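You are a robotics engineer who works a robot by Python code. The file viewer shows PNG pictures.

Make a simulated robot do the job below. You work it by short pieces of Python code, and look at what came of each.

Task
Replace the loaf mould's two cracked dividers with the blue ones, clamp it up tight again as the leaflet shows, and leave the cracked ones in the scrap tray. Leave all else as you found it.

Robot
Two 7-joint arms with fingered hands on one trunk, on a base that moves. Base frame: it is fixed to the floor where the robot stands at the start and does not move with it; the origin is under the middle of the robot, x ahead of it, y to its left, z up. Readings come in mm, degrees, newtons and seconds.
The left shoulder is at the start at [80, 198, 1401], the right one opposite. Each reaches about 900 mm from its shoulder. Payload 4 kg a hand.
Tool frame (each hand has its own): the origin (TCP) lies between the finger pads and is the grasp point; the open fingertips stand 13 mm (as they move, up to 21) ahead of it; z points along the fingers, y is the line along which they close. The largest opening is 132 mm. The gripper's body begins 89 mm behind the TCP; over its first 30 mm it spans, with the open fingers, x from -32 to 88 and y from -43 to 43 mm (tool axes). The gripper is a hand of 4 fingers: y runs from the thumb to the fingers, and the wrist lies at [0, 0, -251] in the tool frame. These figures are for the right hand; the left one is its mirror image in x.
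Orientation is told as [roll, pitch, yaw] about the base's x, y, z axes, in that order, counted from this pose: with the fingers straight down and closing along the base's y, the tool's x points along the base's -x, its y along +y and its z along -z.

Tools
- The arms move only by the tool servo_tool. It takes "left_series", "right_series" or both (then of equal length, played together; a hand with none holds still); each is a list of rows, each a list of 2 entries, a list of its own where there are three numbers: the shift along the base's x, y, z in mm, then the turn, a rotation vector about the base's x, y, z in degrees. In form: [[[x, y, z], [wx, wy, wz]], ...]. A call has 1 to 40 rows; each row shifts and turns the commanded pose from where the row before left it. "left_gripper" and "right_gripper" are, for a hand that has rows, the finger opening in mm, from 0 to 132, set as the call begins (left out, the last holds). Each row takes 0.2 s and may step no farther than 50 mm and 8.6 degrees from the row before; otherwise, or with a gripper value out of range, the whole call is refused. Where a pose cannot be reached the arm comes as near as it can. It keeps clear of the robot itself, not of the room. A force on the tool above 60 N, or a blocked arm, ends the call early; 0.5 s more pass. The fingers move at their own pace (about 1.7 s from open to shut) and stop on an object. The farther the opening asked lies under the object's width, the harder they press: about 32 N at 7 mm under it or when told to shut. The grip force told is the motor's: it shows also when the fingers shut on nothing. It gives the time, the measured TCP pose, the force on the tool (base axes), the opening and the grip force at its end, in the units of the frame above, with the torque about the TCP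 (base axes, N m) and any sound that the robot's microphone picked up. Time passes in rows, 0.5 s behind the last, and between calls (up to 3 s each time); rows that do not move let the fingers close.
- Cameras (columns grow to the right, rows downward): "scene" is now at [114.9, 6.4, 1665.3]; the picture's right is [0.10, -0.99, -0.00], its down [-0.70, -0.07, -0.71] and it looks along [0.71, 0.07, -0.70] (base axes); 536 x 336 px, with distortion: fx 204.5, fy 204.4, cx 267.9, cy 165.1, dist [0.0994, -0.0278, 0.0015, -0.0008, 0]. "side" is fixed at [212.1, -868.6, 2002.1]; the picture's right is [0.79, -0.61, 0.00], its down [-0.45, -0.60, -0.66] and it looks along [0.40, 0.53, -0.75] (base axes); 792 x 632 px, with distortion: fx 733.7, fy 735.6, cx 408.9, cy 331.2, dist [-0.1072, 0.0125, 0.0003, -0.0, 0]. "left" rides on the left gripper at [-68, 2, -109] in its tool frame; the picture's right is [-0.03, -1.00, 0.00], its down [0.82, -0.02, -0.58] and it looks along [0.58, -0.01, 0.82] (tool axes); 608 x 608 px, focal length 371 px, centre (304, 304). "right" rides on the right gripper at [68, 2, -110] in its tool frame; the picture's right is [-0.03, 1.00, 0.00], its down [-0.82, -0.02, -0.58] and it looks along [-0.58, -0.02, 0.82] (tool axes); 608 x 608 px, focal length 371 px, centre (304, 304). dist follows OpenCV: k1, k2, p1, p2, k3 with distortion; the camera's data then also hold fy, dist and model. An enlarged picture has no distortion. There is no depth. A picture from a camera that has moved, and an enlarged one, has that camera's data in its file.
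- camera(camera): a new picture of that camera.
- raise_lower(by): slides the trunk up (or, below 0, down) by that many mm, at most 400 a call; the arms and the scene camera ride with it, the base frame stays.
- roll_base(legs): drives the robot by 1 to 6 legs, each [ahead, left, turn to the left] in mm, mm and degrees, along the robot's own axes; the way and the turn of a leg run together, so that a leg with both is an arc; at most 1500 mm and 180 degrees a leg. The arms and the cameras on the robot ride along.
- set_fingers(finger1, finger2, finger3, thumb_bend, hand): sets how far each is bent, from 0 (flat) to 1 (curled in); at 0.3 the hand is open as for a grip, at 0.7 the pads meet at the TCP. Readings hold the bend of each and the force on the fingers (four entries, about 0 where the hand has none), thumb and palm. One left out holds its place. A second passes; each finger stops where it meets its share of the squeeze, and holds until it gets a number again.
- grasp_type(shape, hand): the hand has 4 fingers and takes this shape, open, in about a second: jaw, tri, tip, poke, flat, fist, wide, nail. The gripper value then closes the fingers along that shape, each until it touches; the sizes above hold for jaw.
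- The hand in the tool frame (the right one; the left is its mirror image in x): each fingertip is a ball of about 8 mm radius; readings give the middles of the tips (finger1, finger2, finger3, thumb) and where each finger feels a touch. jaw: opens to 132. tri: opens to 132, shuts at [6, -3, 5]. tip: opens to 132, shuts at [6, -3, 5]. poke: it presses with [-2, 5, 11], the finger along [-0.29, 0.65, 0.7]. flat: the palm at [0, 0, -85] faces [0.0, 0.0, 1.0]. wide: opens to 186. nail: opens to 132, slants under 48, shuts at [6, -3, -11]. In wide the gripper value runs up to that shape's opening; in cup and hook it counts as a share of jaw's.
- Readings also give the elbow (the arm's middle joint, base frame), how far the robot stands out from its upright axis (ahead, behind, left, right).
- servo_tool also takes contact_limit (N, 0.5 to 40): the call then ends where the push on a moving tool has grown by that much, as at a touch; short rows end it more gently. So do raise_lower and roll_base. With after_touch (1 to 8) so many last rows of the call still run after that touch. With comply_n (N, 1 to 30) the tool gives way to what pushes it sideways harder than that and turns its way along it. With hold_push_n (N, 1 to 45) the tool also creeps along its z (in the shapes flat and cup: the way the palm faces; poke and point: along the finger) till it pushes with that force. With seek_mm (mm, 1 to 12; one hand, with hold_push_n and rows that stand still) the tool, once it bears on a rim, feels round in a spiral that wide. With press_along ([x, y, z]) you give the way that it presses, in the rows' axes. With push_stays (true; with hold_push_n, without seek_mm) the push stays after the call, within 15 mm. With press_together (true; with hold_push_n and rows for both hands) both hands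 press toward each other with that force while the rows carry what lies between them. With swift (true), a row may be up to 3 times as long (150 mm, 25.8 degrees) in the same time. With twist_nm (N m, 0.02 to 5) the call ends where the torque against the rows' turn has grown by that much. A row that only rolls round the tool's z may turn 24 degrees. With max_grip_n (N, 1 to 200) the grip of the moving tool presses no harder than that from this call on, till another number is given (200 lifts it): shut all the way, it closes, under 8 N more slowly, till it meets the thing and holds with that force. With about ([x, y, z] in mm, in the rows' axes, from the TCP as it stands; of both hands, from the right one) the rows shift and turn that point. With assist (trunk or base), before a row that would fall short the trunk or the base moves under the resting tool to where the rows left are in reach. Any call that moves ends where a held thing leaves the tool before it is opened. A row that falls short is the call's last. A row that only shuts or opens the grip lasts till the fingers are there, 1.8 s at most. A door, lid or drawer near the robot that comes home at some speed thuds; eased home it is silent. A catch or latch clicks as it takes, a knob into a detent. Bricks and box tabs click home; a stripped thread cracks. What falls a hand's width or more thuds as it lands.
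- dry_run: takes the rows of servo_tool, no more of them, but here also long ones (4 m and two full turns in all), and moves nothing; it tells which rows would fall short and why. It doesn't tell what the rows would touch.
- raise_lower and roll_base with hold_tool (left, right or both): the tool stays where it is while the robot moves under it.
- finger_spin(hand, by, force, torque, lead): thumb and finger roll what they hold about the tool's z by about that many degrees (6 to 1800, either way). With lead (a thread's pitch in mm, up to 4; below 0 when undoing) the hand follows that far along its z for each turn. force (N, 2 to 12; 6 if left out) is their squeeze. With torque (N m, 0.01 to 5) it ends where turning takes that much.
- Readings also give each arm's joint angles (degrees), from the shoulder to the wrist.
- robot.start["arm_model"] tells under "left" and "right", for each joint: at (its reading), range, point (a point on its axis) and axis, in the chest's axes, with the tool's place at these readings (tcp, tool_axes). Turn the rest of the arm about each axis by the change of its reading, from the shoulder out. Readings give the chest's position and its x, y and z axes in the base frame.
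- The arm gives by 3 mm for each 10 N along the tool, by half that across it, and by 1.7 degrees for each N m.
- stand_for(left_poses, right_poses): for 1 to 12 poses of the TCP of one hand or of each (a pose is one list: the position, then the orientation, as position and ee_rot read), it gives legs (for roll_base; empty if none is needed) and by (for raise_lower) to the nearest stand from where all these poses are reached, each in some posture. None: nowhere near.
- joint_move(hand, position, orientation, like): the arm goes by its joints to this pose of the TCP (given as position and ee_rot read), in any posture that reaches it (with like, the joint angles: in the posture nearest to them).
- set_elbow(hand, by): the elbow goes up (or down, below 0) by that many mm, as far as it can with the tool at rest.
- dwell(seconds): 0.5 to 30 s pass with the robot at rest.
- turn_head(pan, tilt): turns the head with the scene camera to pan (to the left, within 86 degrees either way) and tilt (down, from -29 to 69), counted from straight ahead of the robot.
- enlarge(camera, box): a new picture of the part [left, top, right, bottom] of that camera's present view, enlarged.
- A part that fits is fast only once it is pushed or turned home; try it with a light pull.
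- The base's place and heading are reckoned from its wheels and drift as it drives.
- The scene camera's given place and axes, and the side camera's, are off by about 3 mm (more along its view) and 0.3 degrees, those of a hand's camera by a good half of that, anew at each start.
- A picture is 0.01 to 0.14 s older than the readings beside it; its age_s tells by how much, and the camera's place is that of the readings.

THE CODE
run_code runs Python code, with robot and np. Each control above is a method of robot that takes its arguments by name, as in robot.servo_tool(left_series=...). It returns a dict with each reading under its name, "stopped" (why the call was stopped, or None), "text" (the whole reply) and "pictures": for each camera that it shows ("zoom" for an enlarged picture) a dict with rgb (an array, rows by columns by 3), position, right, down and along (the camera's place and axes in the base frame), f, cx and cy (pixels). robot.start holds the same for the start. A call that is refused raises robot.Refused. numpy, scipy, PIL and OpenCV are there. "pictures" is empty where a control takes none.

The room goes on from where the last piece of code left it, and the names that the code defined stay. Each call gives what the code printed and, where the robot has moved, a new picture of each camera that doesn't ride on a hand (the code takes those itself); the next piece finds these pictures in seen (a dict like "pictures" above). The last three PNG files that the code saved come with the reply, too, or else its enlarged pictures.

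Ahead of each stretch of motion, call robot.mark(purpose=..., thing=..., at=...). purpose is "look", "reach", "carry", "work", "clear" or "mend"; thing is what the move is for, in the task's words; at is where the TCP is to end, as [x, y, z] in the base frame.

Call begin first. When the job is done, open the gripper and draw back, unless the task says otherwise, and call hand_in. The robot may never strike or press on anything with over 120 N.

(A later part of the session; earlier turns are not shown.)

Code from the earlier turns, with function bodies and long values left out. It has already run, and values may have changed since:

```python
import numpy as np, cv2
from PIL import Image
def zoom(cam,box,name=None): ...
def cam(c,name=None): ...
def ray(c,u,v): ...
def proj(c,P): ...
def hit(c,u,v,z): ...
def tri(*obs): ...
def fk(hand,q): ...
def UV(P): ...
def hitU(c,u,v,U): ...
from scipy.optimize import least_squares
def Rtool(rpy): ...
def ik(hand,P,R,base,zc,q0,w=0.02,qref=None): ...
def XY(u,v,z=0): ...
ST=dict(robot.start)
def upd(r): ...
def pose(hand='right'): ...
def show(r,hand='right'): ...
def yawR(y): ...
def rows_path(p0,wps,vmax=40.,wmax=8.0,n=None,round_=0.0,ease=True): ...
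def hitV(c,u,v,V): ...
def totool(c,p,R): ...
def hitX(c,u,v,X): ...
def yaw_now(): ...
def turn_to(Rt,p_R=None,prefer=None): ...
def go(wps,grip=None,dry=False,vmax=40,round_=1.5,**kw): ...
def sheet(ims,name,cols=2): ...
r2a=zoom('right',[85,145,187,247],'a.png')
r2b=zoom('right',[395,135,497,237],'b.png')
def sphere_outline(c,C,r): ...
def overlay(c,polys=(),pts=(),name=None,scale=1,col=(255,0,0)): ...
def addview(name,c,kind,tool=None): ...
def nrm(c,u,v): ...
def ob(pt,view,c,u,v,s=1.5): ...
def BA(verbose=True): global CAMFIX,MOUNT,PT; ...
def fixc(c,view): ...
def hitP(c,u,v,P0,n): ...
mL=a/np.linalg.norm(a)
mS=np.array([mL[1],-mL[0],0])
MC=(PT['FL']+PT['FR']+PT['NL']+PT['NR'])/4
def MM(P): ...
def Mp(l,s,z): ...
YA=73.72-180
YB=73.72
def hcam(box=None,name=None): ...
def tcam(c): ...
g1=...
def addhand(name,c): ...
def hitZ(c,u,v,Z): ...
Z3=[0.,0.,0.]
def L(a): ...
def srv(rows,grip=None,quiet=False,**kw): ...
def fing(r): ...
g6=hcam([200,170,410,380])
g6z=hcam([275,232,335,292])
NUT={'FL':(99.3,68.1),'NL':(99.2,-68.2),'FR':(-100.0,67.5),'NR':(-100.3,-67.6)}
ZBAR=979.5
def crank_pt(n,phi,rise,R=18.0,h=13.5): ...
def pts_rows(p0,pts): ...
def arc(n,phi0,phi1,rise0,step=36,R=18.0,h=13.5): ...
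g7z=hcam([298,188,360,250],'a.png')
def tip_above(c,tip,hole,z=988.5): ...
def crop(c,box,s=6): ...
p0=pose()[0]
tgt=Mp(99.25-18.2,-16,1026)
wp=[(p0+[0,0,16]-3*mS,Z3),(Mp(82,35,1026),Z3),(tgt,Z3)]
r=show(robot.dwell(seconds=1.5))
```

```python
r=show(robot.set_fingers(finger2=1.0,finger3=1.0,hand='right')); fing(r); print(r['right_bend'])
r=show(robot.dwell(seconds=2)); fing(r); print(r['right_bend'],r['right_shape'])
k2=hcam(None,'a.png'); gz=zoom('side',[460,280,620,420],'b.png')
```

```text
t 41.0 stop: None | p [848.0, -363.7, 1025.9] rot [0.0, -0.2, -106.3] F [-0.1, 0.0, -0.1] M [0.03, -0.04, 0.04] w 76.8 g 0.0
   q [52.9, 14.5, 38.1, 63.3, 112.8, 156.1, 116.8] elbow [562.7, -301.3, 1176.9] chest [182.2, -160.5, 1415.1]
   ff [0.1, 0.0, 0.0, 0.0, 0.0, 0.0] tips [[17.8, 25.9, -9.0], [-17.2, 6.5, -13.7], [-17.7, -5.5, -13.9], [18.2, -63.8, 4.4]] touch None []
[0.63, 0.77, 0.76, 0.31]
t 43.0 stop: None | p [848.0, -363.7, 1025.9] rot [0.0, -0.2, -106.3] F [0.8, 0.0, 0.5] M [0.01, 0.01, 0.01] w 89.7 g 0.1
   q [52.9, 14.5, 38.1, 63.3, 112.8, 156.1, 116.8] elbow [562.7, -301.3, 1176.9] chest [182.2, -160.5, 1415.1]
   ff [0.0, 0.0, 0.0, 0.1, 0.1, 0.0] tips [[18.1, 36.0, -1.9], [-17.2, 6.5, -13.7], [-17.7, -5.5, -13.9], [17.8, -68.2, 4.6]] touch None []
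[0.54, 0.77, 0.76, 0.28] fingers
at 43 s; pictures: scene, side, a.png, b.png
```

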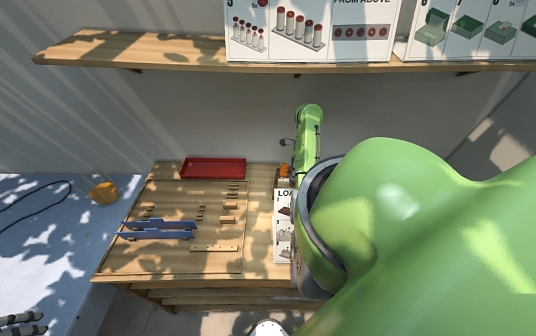

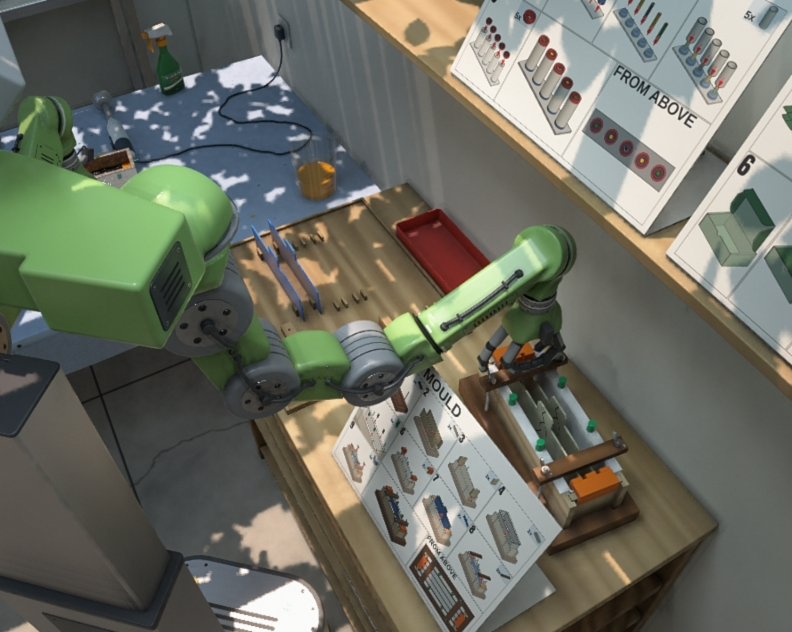

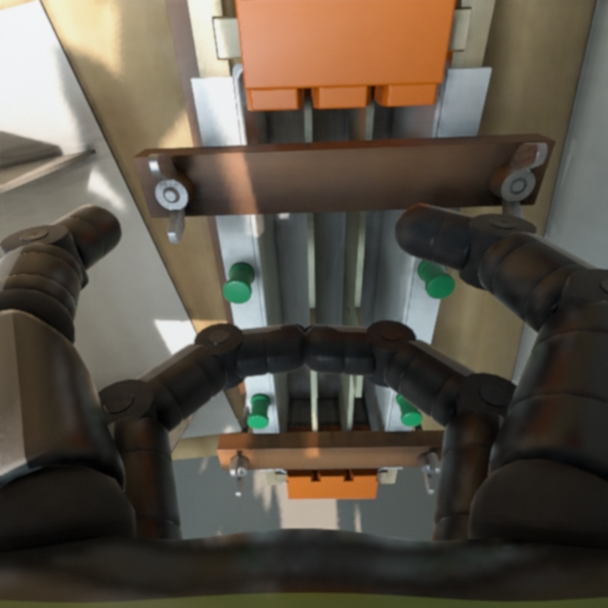

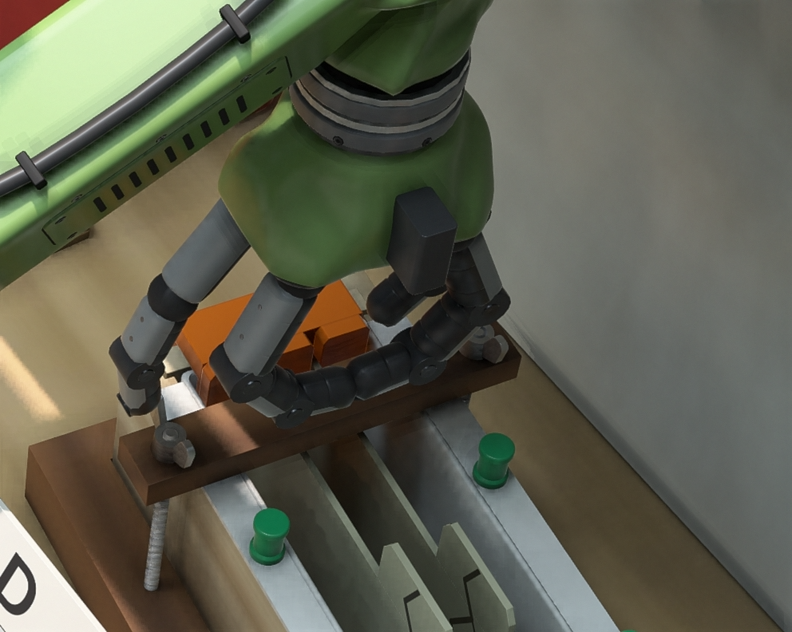

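```python
print(MM(hit(k2,170.3,195.3,989.1)),MM(hit(k2,518.5,184,989.1)))
BARL={'L':(99.3,0.0),'R':(-100.1,0.0)}
def ck(bar,phi,rise,R=16.0,h=13.0):
    l,s=BARL[bar]; a=np.radians(phi)
    return Mp(l+R*np.sin(a)-18,s+R*np.cos(a),ZBAR+rise+h+4.7)
def ckarc(bar,phi0,phi1,rise0,step=30,R=16.0,h=13.0,ease=(True,True)):
    k=int(np.ceil(abs(phi1-phi0)/step-1e-9))+int(ease[0])*1+int(ease[1])*1
    v=np.ones(k)
    if k>=5:
        if ease[0]: v[0]=.35; v[1]=.7
        if ease[1]: v[-1]=.35; v[-2]=.7
    ph=phi0+(phi1-phi0)*np.cumsum(v)/v.sum()
    return [ck(bar,p,max(0,rise0+(p-phi0)/360),R,h) for p in ph]
p0=pose()[0]; s0=ck('L',180,0.7)
robot.mark(purpose='reach',thing='left bar wing nuts',at=L(s0))
pts=[p0+(s0-p0)*f for f in (1-np.cos(np.linspace(0,np.pi,11)[1:]))/2]
r=srv(pts_rows(p0,pts)); CMD=s0; fing(r)
for i in range(3):
    if abs(ST['right_fingertips'][0][1]-68)<1.5: break
    r=show(robot.dwell(seconds=1.5)); fing(r)
print(MM(pose()[0]),MM(CMD))
k3=hcam(None,'a.png'); gz=zoom('side',[460,280,620,420],'b.png')
```

```text
[ 99.78 -68.2  989.1 ] [100.83  67.73 989.1 ]
t 45.5 stop: None | p [846.0, -365.9, 998.5] rot [0.0, -0.2, -106.2] F [-0.8, -0.9, 0.4] M [0.02, -0.01, 0.0] w 104.6 g 0.1
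   q [53.1, 15.3, 31.2, 66.0, 120.1, 147.6, 123.8] elbow [558.6, -303.0, 1167.3] chest [182.9, -159.8, 1417.8]
   ff [0.0, 0.0, 0.0, 0.0, 0.0, 0.0] tips [[18.8, 52.1, 4.1], [-17.2, 6.5, -13.7], [-17.7, -5.5, -13.9], [18.2, -67.8, 5.7]] touch None []
t 47.0 stop: None | p [846.4, -365.7, 998.5] rot [0.0, -0.2, -106.3] F [0.8, -0.4, 0.6] M [-0.02, 0.01, 0.01] w 112.3 g 0.1
   q [53.1, 15.5, 31.2, 65.9, 120.1, 147.5, 123.8] elbow [559.2, -301.4, 1166.3] chest [182.9, -159.8, 1417.8]
   ff [0.0, 0.0, 0.0, 0.1, 0.1, 0.0] tips [[17.6, 61.2, 3.9], [-17.2, 6.5, -13.7], [-17.7, -5.5, -13.9], [18.0, -65.5, 5.2]] touch None []
t 48.5 stop: None | p [846.4, -365.7, 998.5] rot [0.0, -0.2, -106.2] F [-0.2, 0.2, 0.0] M [0.02, 0.01, -0.04] w 121.8 g 0.1
   q [53.1, 15.5, 31.2, 65.9, 120.1, 147.5, 123.8] elbow [559.2, -301.4, 1166.3] chest [182.9, -159.8, 1417.8]
   ff [0.1, 0.0, 0.0, 0.0, 0.0, 0.1] tips [[17.7, 69.5, 4.7], [-17.2, 6.5, -13.7], [-17.7, -5.5, -13.9], [18.3, -68.1, 5.0]] touch None []
t 50.0 stop: None | p [846.4, -365.7, 998.5] rot [0.0, -0.2, -106.3] F [-0.1, -0.3, -0.2] M [-0.04, 0.02, 0.03] w 123.5 g 0.1
   q [53.1, 15.5, 31.2, 65.9, 120.1, 147.5, 123.8] elbow [559.2, -301.4, 1166.3] chest [182.9, -159.8, 1417.8]
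   ff [0.1, 0.0, 0.0, 0.1, 0.1, 0.1] tips [[17.7, 69.5, 4.7], [-17.2, 6.5, -13.7], [-17.7, -5.5, -13.9], [17.2, -68.5, 5.2]] touch None []
[ 79.75 -16.58 998.5 ] [ 81.3 -16.  997.9]
at 50 s; pictures: scene, side, a.png, b.png
```

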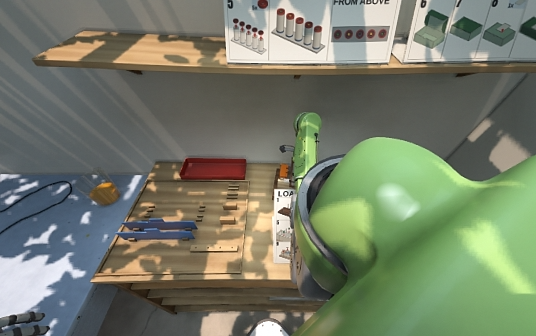

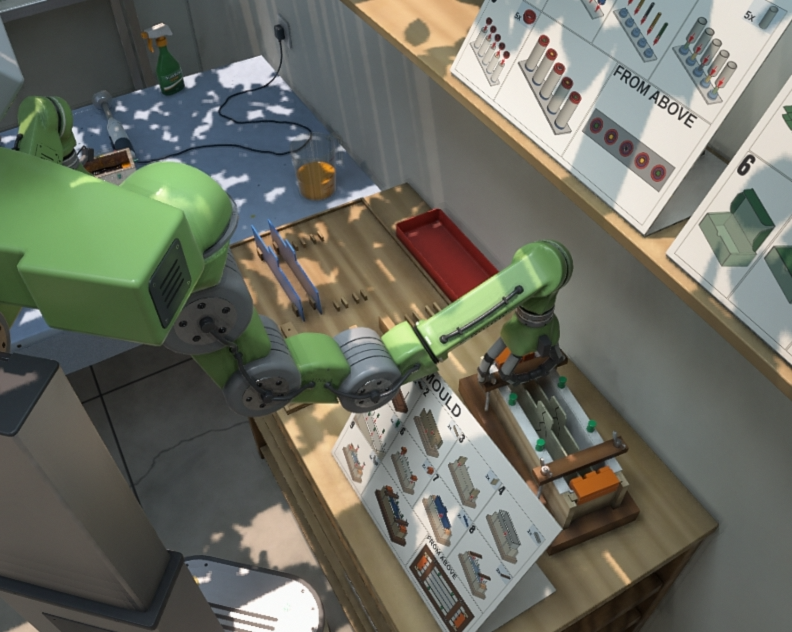

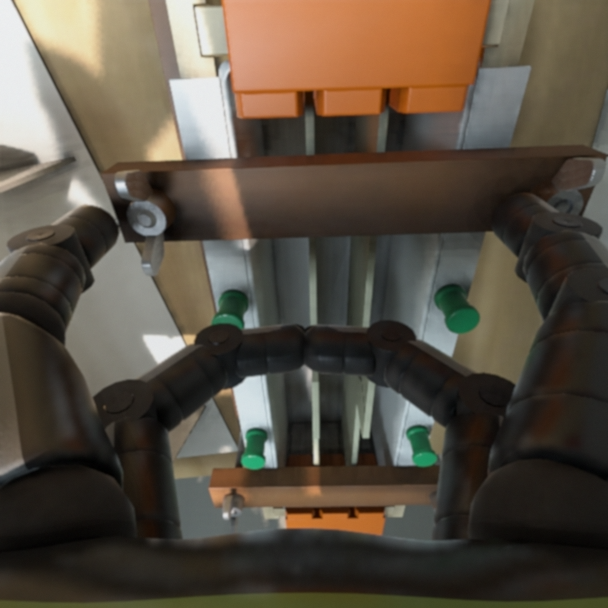

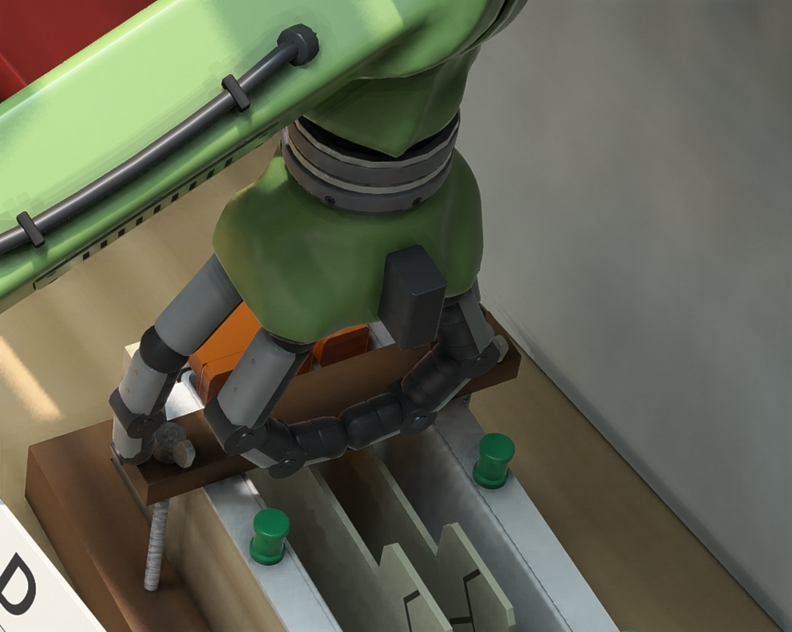

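```python
T=tcam(k3); nl=hitZ(T,146,215,9.4); fl=hitZ(T,567,205,9.4); print('nuts in tool',nl,fl)
off=np.array([(nl[0]+fl[0])/2-18,(nl[1]+fl[1])/2-0.5-16]); print('offset',off)
CMD=ck('L',180,0.7)-off[0]*mL-off[1]*mS
pts=ckarc('L',180,290,.7,step=12,ease=(False,False))
robot.mark(purpose='work',thing='left bar wing nuts',at=L(pts[-1]))
r=srv(pts_rows(CMD,pts),contact_limit=11); fing(r); CMD=pts[-1]; print(MM(pose()[0]),MM(CMD))
k4=hcam(None,'a.png'); gz=zoom('side',[460,280,620,420],'b.png')
```

```text
nuts in tool [ 20.56 -51.86   9.4 ] [20.6  85.68  9.4 ]
offset [2.58 0.41]
t 52.5 stop: None | p [861.5, -382.6, 998.6] rot [-0.3, -0.1, -106.1] F [-4.6, 0.4, 0.4] M [0.03, 0.09, 0.05] w 123.5 g 2.3
   q [54.6, 21.1, 27.0, 62.5, 123.2, 143.6, 125.3] elbow [572.7, -310.3, 1179.4] chest [181.4, -160.7, 1418.1]
   ff [2.4, 0.1, 0.1, 0.0, 2.8, 0.0] tips [[18.1, 65.9, 7.1], [-17.2, 6.5, -13.7], [-17.7, -5.5, -13.9], [17.8, -72.8, 3.3]] touch [[23.4, 73.1, 6.4], None, None, [21.0, -66.6, -0.1]] []
[ 67.76   2.65 998.6 ] [ 66.26   5.47 998.21]
at 53 s; pictures: scene, side, a.png, b.png
```

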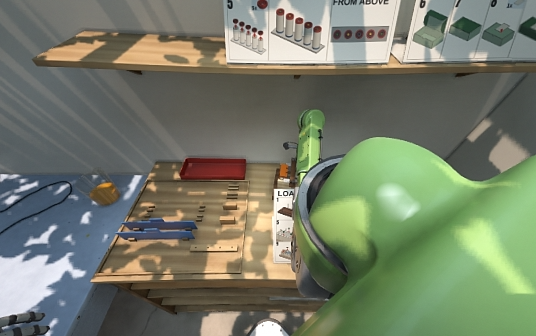

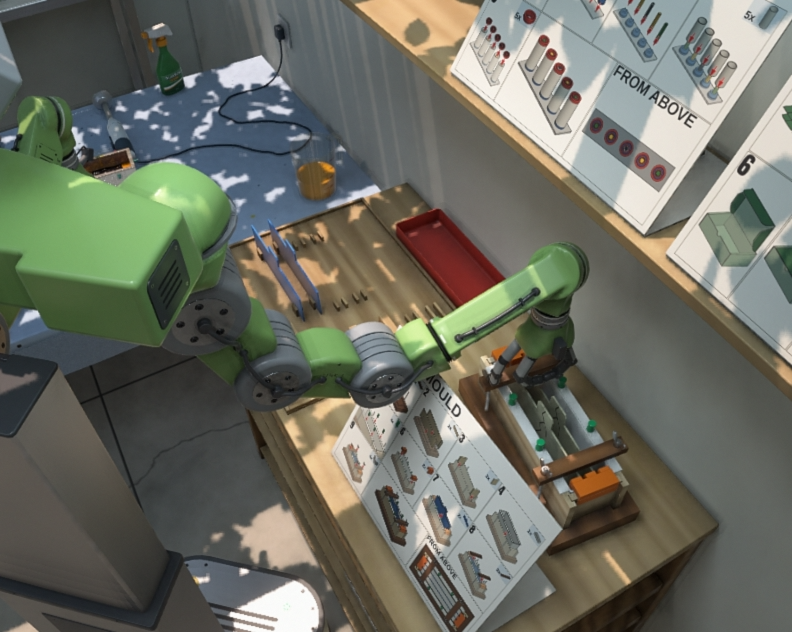

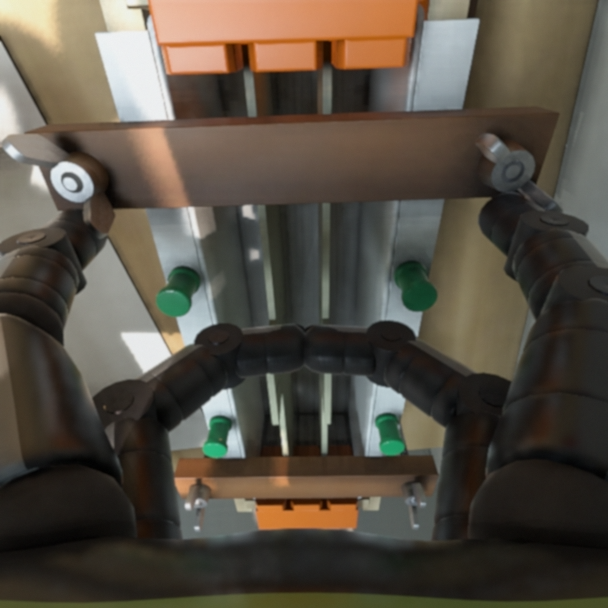

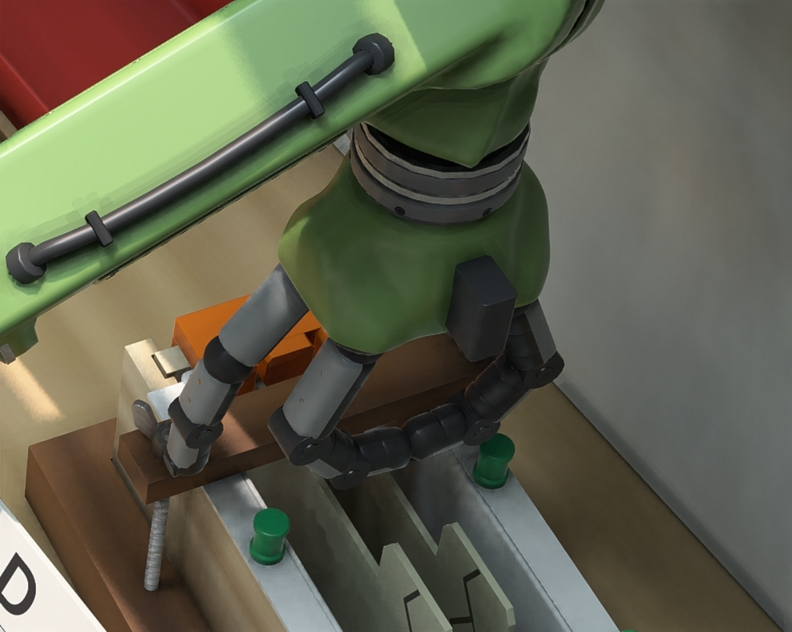

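```python
T=tcam(k4); print('nuts in tool',hitZ(T,72,182,9.5),hitZ(T,513,171,9.5))
pts=ckarc('L',290,260+720,.9,step=30,R=14.5)
robot.mark(purpose='work',thing='left bar wing nuts',at=L(pts[-1]))
r=srv(pts_rows(CMD,pts)); fing(r); CMD=pts[-1]; print(MM(pose()[0]),MM(CMD))
def nutzooms(bar,name='a.png',z=990.):
    c=hcam(); out=[]
    for n in ('N'+bar,'F'+bar):
        u,v=proj(c,Mp(*NUT[n],z)); u=min(max(u,51),557)
        out.append(hcam([int(u-51),int(v-51),int(u+51),int(v+51)]))
    sheet([o['rgb'] for o in out],name); return out,c
nz,k5=nutzooms('L')
```

```text
nuts in tool [ 31.88 -72.22   9.5 ] [31.86 65.03  9.5 ]
t 58.6 stop: None | p [856.0, -378.9, 1000.7] rot [-0.2, 0.1, -106.5] F [-0.2, 1.7, 1.8] M [0.12, 0.08, -0.13] w 107.9 g 1.1
   q [54.5, 19.4, 28.3, 64.2, 121.2, 146.4, 123.6] elbow [567.0, -309.8, 1173.8] chest [183.5, -158.7, 1418.7]
   ff [0.1, 0.1, 0.0, 0.1, 3.0, 0.0] tips [[17.9, 58.5, 7.8], [-17.2, 6.5, -13.7], [-17.7, -5.5, -13.9], [37.2, -62.3, 3.8]] touch [None, None, None, [33.4, -63.8, 8.4]] []
[  69.77   -3.67 1000.7 ] [  67.02   -2.52 1000.02]
at 59 s; pictures: scene, side, a.png
```

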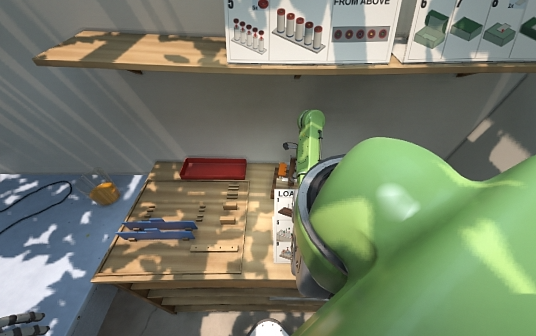

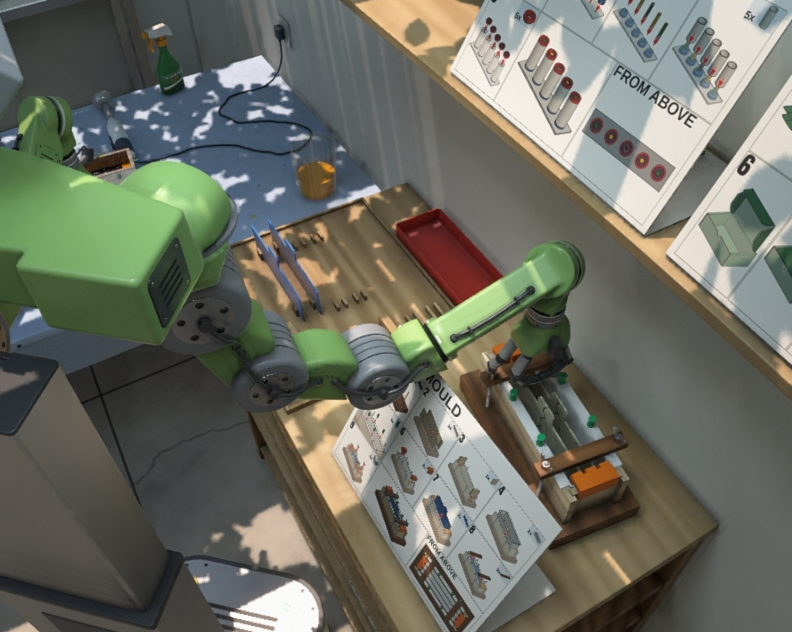

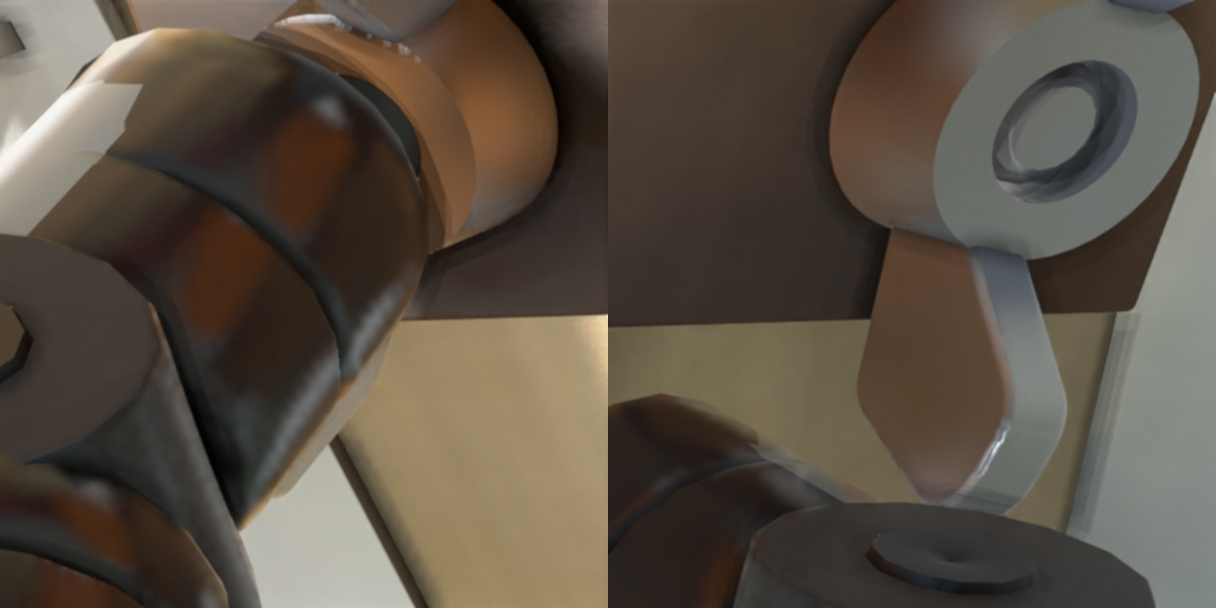

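```python
Image.fromarray(k5['rgb']).save('a.png')
gz=zoom('side',[450,330,650,560],'b.png')
gz2=zoom('side',[460,330,560,410],'c.png')
print(r['text'])
```

```text
clock: 58.6
left_position: [379.4, 405.5, 1060.4]
left_ee_rot: [0.0, 0.2, 40.5]
left_ft_force: [-0.1, -0.3, -0.4]
left_moment: [0.03, 0.0, 0.0]
left_width: 131.9
left_grasp_force: 0.0
left_shape: jaw
left_bend: [0.3, 0.3, 0.3, 0.3]
left_finger forces: [0.1, 0.1, 0.0, 0.0, 0.0, 0.0]
left_fingertips: [[-18.2, 73.5, 4.6], [17.8, 74.6, 4.8], [17.9, -74.5, 4.5], [-17.4, -74.2, 5.1]]
left_joint angles: [13.4, -6.0, 76.6, 41.8, 120.2, 147.5, -163.2]
left_elbow: [202.5, 162.7, 1231.7]
right_position: [856.0, -378.9, 1000.7]
right_ee_rot: [-0.2, 0.1, -106.5]
right_ft_force: [-0.2, 1.7, 1.8]
right_moment: [0.12, 0.08, -0.13]
right_width: 107.9
right_grasp_force: 1.1
right_shape: fingers
right_bend: [0.39, 0.77, 0.76, 0.31]
right_finger forces: [0.1, 0.1, 0.0, 0.1, 3.0, 0.0]
right_fingertips: [[17.9, 58.5, 7.8], [-17.2, 6.5, -13.7], [-17.7, -5.5, -13.9], [37.2, -62.3, 3.8]]
right_touch: [-, -, -, [33.4, -63.8, 8.4]]
right_joint angles: [54.5, 19.4, 28.3, 64.2, 121.2, 146.4, 123.6]
right_elbow: [567.0, -309.8, 1173.8]
right joints allow a turn about the tool's z of: [50.0, -310.0]
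trunk travel left (down, up): [-824.0, 16.0]
robot x, y, heading: [178.9, -161.6, 40.6]
stands out: [614.0, 275.0, 385.0, 672.0]
chest position: [183.5, -158.7, 1418.7]
chest axes: [[0.7603, 0.6495, -0.0026], [-0.6496, 0.7603, 0.0004], [0.0022, 0.0014, 1.0]]
head pan, tilt: [-48.1, 48.0]
at 59 s; pictures: a.png, b.png, c.png
```

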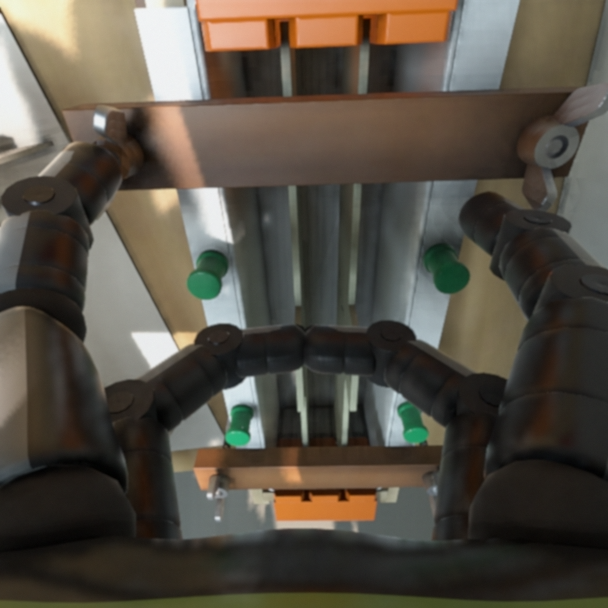

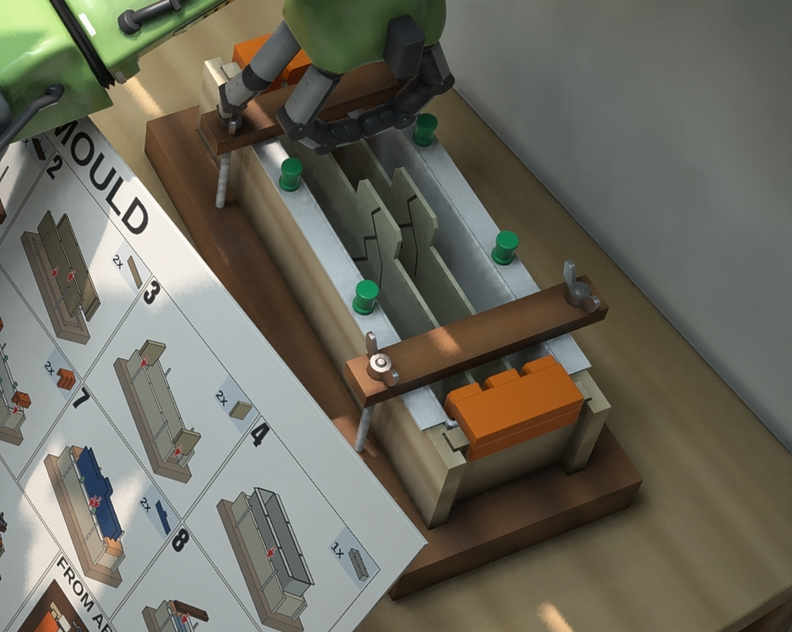

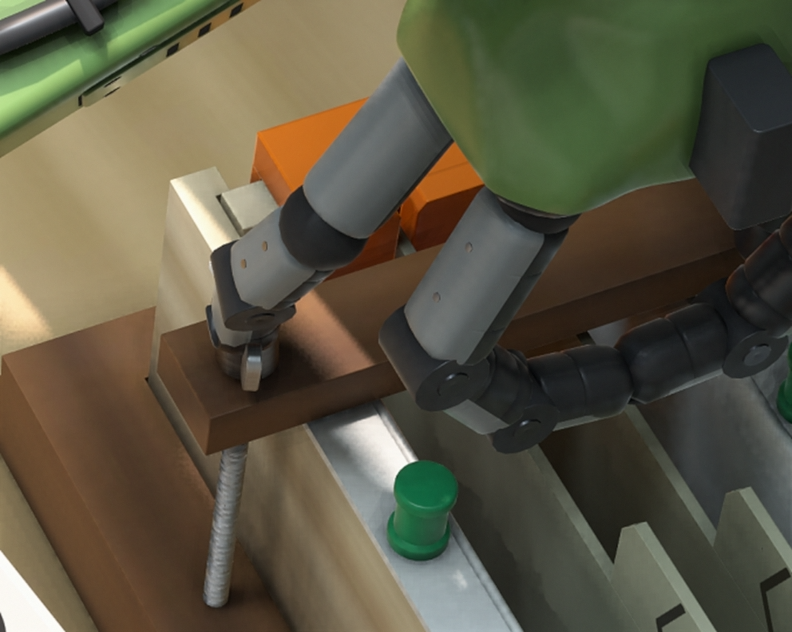

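```python
p0=pose()[0]
robot.mark(purpose='mend',thing='left bar wing nuts',at=L(p0+[0,0,36]+10*mL))
r=srv([((0,0,6)+2*mL,Z3),((0,0,11)+3*mL,Z3),((0,0,12)+3*mL,Z3),((0,0,7)+2*mL,Z3)]); fing(r)
r=show(robot.grasp_type(shape='jaw',hand='right')); fing(r)
R5=hcam(None,'a.png')
r5a=hcam([90,90,330,330],'b.png'); r5b=hcam([300,90,540,330],'c.png'); r5c=hcam([180,340,440,540])
s5a=zoom('side',[470,325,602,430]); s5b=zoom('side',[520,410,652,515])
```

```text
t 59.7 stop: None | p [859.7, -370.9, 1035.6] rot [0.0, -0.2, -106.3] F [-0.9, 0.3, 0.1] M [0.03, 0.02, -0.04] w 105.7 g 0.0
   q [53.3, 18.2, 36.0, 61.3, 113.8, 155.0, 117.3] elbow [575.2, -307.3, 1191.5] chest [183.1, -160.9, 1417.7]
   ff [0.0, 0.1, 0.0, 0.0, 0.1, 0.0] tips [[17.9, 58.5, 7.8], [-17.2, 6.5, -13.7], [-17.7, -5.5, -13.9], [37.3, -60.6, 4.9]] touch None []
t 60.6 stop: None | p [859.8, -371.0, 1035.4] rot [0.0, -0.1, -106.2] F [-0.2, 0.4, 0.2] M [-0.02, 0.0, 0.0] w 125.7 g 0.0
   q [53.3, 18.2, 35.9, 61.3, 113.9, 154.9, 117.4] elbow [575.2, -307.3, 1191.5] chest [183.2, -161.0, 1417.8]
   ff [0.0, 0.0, 0.0, 0.0, 0.0, 0.0] tips [[18.4, 73.4, 4.7], [-17.9, 72.7, 6.1], [-18.0, -72.1, 3.9], [19.6, -74.4, 4.9]] touch None []
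at 61 s; pictures: scene, side, a.png, b.png, c.png
```

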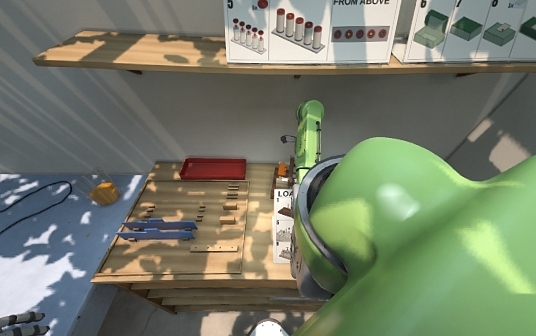

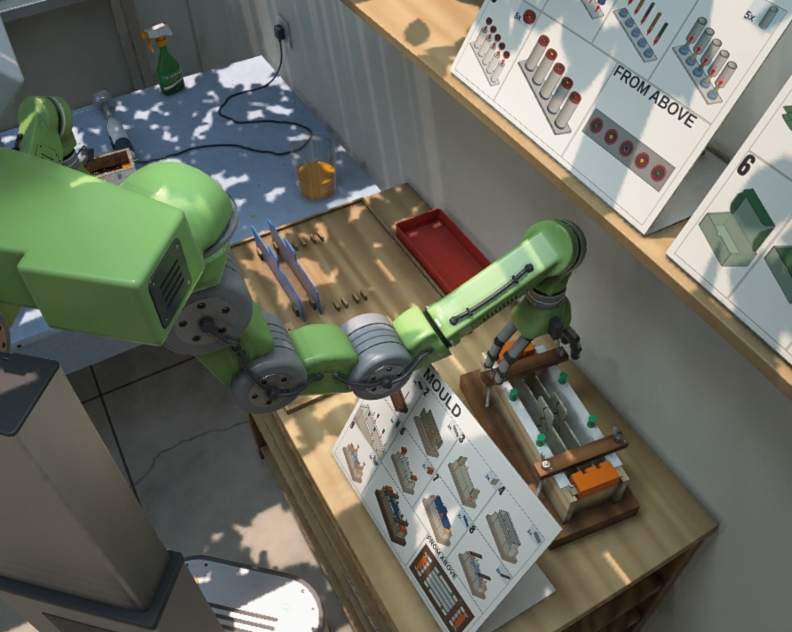

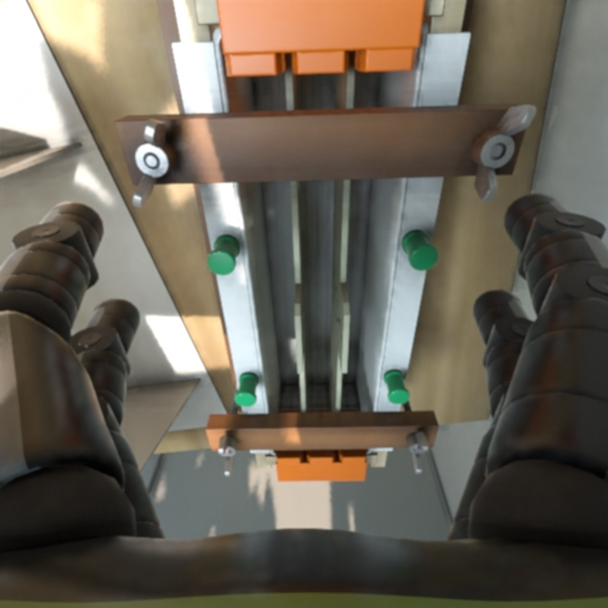

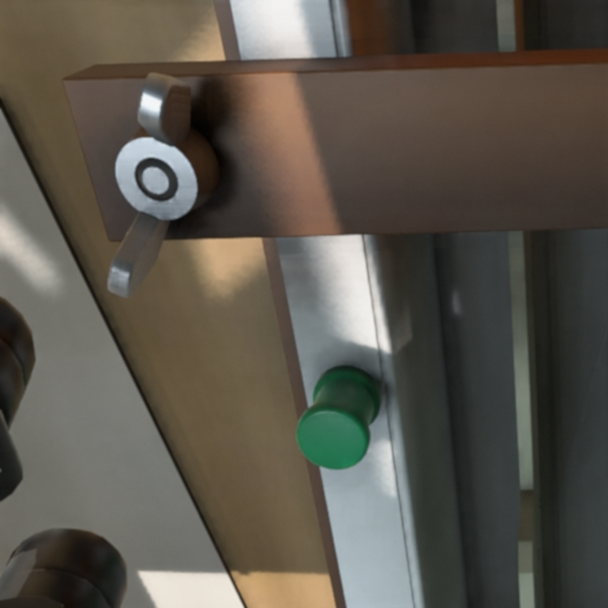

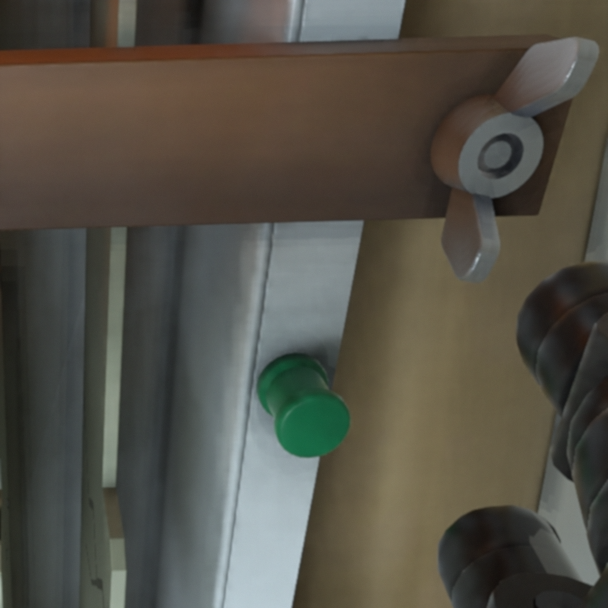

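```python
MC0,mL0,mS0=MC.copy(),mL.copy(),mS.copy()
MODEL={'FL':(99.6,68.0,989.1),'NL':(99.6,-68.0,989.1),'FR':(-99.6,68.0,989.1),'NR':(-99.6,-68.0,989.1),
       'pFL':(49.8,48.9,984.4),'pNL':(49.8,-48.9,984.4),'pFR':(-49.8,48.9,984.4),'pNR':(-49.8,-48.9,984.4)}
def fit_mould(obs,apply=True):
    # obs: (name or lsz, cam, u, v, sigma px)
    def frame(x):
        a=np.radians(x[2]); l=np.array([np.cos(a),np.sin(a),0]); return np.array([x[0],x[1],0]),l,np.array([l[1],-l[0],0])
    def f(x):
        C,l,s=frame(x); r=[]
        for n,c,u,v,sg in obs:
            m=MODEL[n] if isinstance(n,str) else n
            r+=list((proj(c,C+m[0]*l+m[1]*s+np.array([0,0,m[2]+x[3]]))-[u,v])/sg)
        return np.r_[r,x[3]/1.0]
    global MC,mL,mS,YA,YB
    s=least_squares(f,[MC[0],MC[1],np.degrees(np.arctan2(mL[1],mL[0])),0])
    print('fit',s.x,'res',np.round(s.fun,1))
    if apply:
        MC,mL,mS=frame(s.x); YB=s.x[2]; YA=YB-180
    return s.x
sheet([r5c['rgb']],'a.png',1); Image.fromarray(s5b['rgb']).save('b.png')
x=fit_mould([('NL',r5a,155,180,2),('FL',r5b,498,154,2),('pNL',r5a,333,437,2),('pFL',r5b,312,424,2),('pNR',R5,244.5,399,1),('pFR',R5,399.5,396,1)])
print('moved by',MC[:2]-MC0[:2])
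print('NL tip above',tip_above(r5a,(155,180),(156.5,179)),'FL',tip_above(r5b,(498,154),(501,155)))
def wing_angle(c,a,b,z):
    d=hit(c,*a,z)-hit(c,*b,z); return np.degrees(np.arctan2(d[1],d[0]))
print('wings',wing_angle(r5a,(152,97),(120,280),999)-YB,wing_angle(r5b,(586,57),(481,268),1000)-YB)
```

```text
fit [ 847.8  -441.01   73.97    0.06] res [ 0.6 -1.1 -1.  -0.8 -0.3  0.6  0.5  1.   1.2  0.3 -0.7  0.8  0.1]
moved by [7.84 5.89]
NL tip above (np.float64(0.66), np.float64(0.02)) FL (np.float64(-0.97), np.float64(0.08))
wings -24.98381522455339 -12.871296342806588
at 61 s; pictures: a.png, b.png
```

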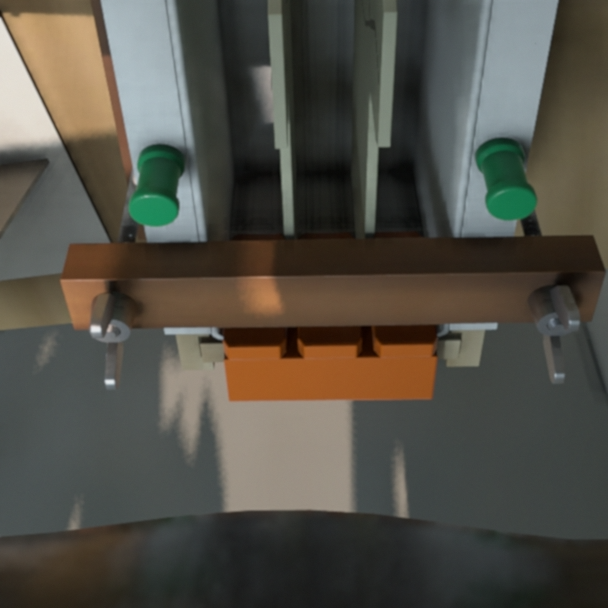

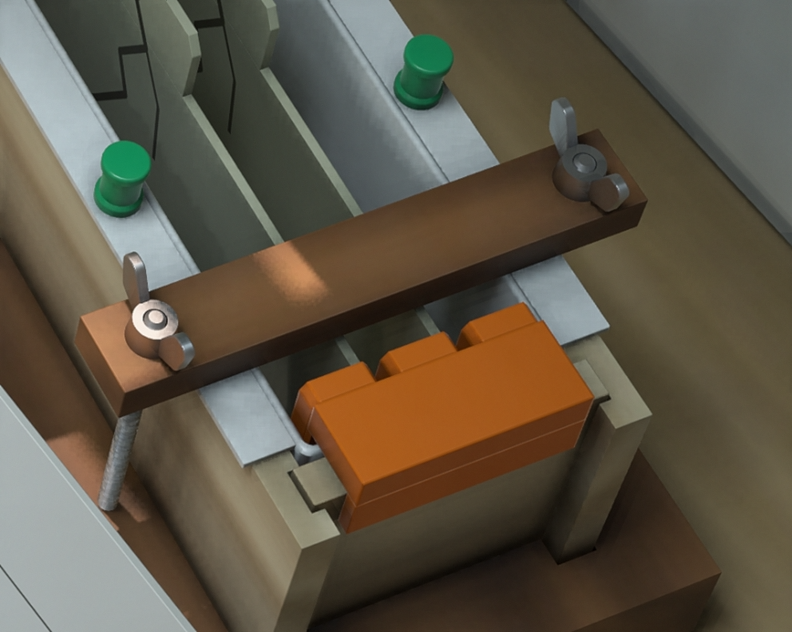

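```python
RISE={'FL':2.47,'NL':0.93,'FR':0.,'NR':0.}
HG=19.6
def nutpos(n,extra=0): m=MODEL[n]; return Mp(m[0],m[1],ZBAR+RISE[n]+HG+extra)
tgt=nutpos('FL'); rv=turn_to(yawR(YA-13))
wp=[(Mp(96,58,1028),rv*.85),(Mp(99.6,68,1018),rv*.15),(tgt,Z3)]
robot.mark(purpose='reach',thing='far left wing nut',at=L(tgt))
if go(wp,dry=True,vmax=20):
    go(wp,grip=30,vmax=16,round_=.7); fing(ST|{'text':''}); print(MM(pose()[0]))
    g=hcam([245,200,365,320],'a.png')
```

```text
every row is in reach
t 62.9 stop: None | p [940.3, -363.7, 1003.0] rot [0.1, 0.2, -119.0] F [0.0, -0.2, -0.6] M [-0.04, -0.02, 0.02] w 32.4 g 0.2
   q [51.0, 44.4, 7.5, 50.9, 134.2, 128.6, 152.6] elbow [636.0, -311.5, 1222.0] chest [183.3, -160.3, 1418.8]
   ff [0.0, 0.1, 0.0, 0.0, 0.1, 0.1] tips [[18.3, 19.8, 5.4], [-18.2, 19.9, 4.5], [-17.3, -20.3, 5.4], [18.1, -25.3, 5.5]] touch [None, None, None, [33.4, -63.8, 8.4]] []
[  99.84   67.56 1003.  ]
at 63 s; pictures: scene, side, a.png
```

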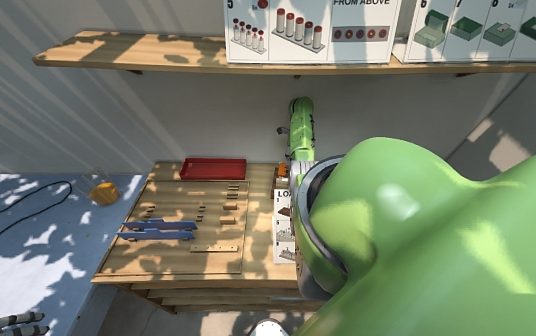

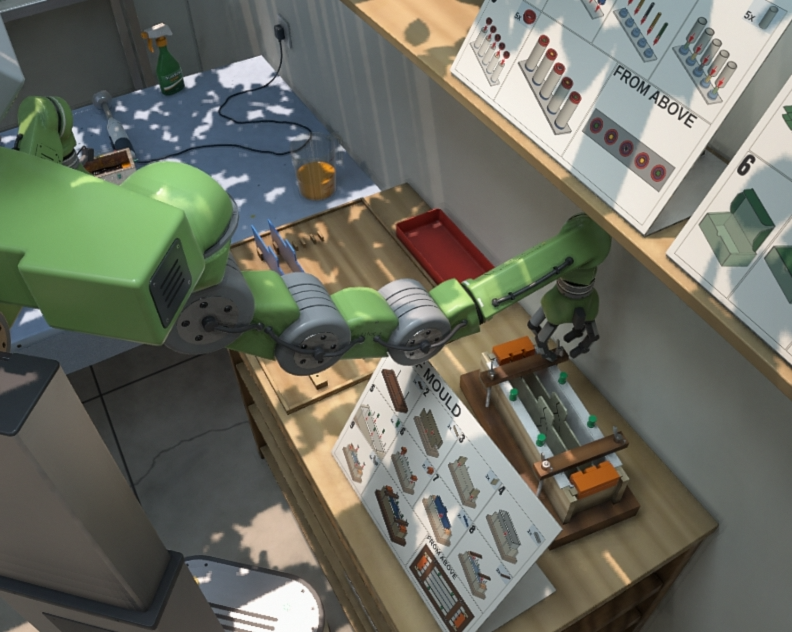

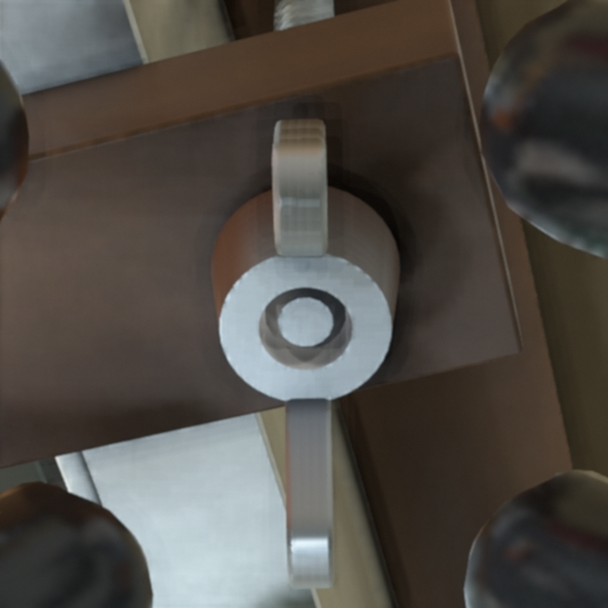

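```python
HUB=8.1
def hub_tool(c,u,v,n):
    z=c['tool'][0][2]-(ZBAR+RISE[n]+HUB)
    return hitZ(tcam(c),u,v,z)
ht=hub_tool(g,306,328,'FL'); print(ht)
NBOX=[245,200,365,320]
def brief(r,tag=''):
    upd(r)
    snd=[l for l in r['text'].split('\n') if any(k in l.lower() for k in('sound','heard','click','thud','crack'))]
    print(tag,'t',r['clock'],'stop',r['stopped'],MM(pose()[0]),'yaw',r['right_ee_rot'][2],'F',r['right_ft_force'],'Mz',r['right_moment'][2],'w',r['right_width'],'ff',[r['right_finger forces'][i] for i in(0,1,2,4)],'y',[t[1] for t in r['right_fingertips']],snd)
def turn(deg,grip=3.0,shift=Z3,pre=3,**kw):
    n=int(np.ceil(abs(deg)/23.5))
    rows=[(shift,Z3)]+[(Z3,Z3)]*(pre-1)+[(Z3,(0,0,deg/n))]*n
    r=srv(rows,grip=grip,quiet=True,**kw); brief(r,'turn'); return r
def back(deg,shift=Z3,grip=30):
    n=int(np.ceil(abs(deg)/23.5))
    rows=[(shift,Z3),(Z3,Z3)]+[(Z3,(0,0,deg/n))]*n
    r=srv(rows,grip=grip,quiet=True); brief(r,'back'); return r
robot.mark(purpose='work',thing='far left wing nut',at=L(nutpos('FL')))
R=pose()[1]
ims=[]
r=turn(193,shift=R@np.array([ht[0],ht[1],ht[2]-(HG-HUB)]),twist_nm=0.5); RISE['FL']=3.0; ims.append(hcam(NBOX)['rgb'])
if r['stopped'] is None:
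    r=back(-180,shift=(0,0,.5)); g=hcam(NBOX); ims.append(g['rgb'])
    r=turn(180,twist_nm=.5); RISE['FL']+=.5; ims.append(hcam(NBOX)['rgb'])
    r=back(-180,shift=(0,0,.5)); g=hcam(NBOX); ims.append(g['rgb'])
sheet(ims,'a.png')
```

```text
[-1.43  0.34 12.93]
turn t 65.8 stop None [  99.18   68.89 1002.2 ] yaw 74.1 F [-0.6, -0.3, -0.4] Mz -0.06 w 3.5 ff [1.7, 0.0, 1.0, 0.0] y [8.7, 9.4, -10.9, -10.4] []
back t 68.8 stop None [  98.77   65.99 1001.9 ] yaw -106.4 F [-1.0, 0.2, -0.3] Mz 0.02 w 30.4 ff [0.0, 0.0, 0.0, 0.0] y [23.0, 23.3, -22.8, -23.4] []
turn t 72.3 stop None [  98.89   67.52 1002.  ] yaw 74.0 F [-0.2, -0.7, -0.6] Mz -0.02 w 2.4 ff [1.6, 0.0, 0.9, 0.0] y [7.8, 10.2, -11.2, -9.3] []
back t 75.3 stop None [  98.32   67.68 1002.2 ] yaw -106.3 F [0.4, 0.3, -0.2] Mz 0.01 w 28.8 ff [0.0, 0.0, 0.1, 0.0] y [22.9, 22.8, -22.8, -22.6] []
at 75 s; pictures: scene, side, a.png
```

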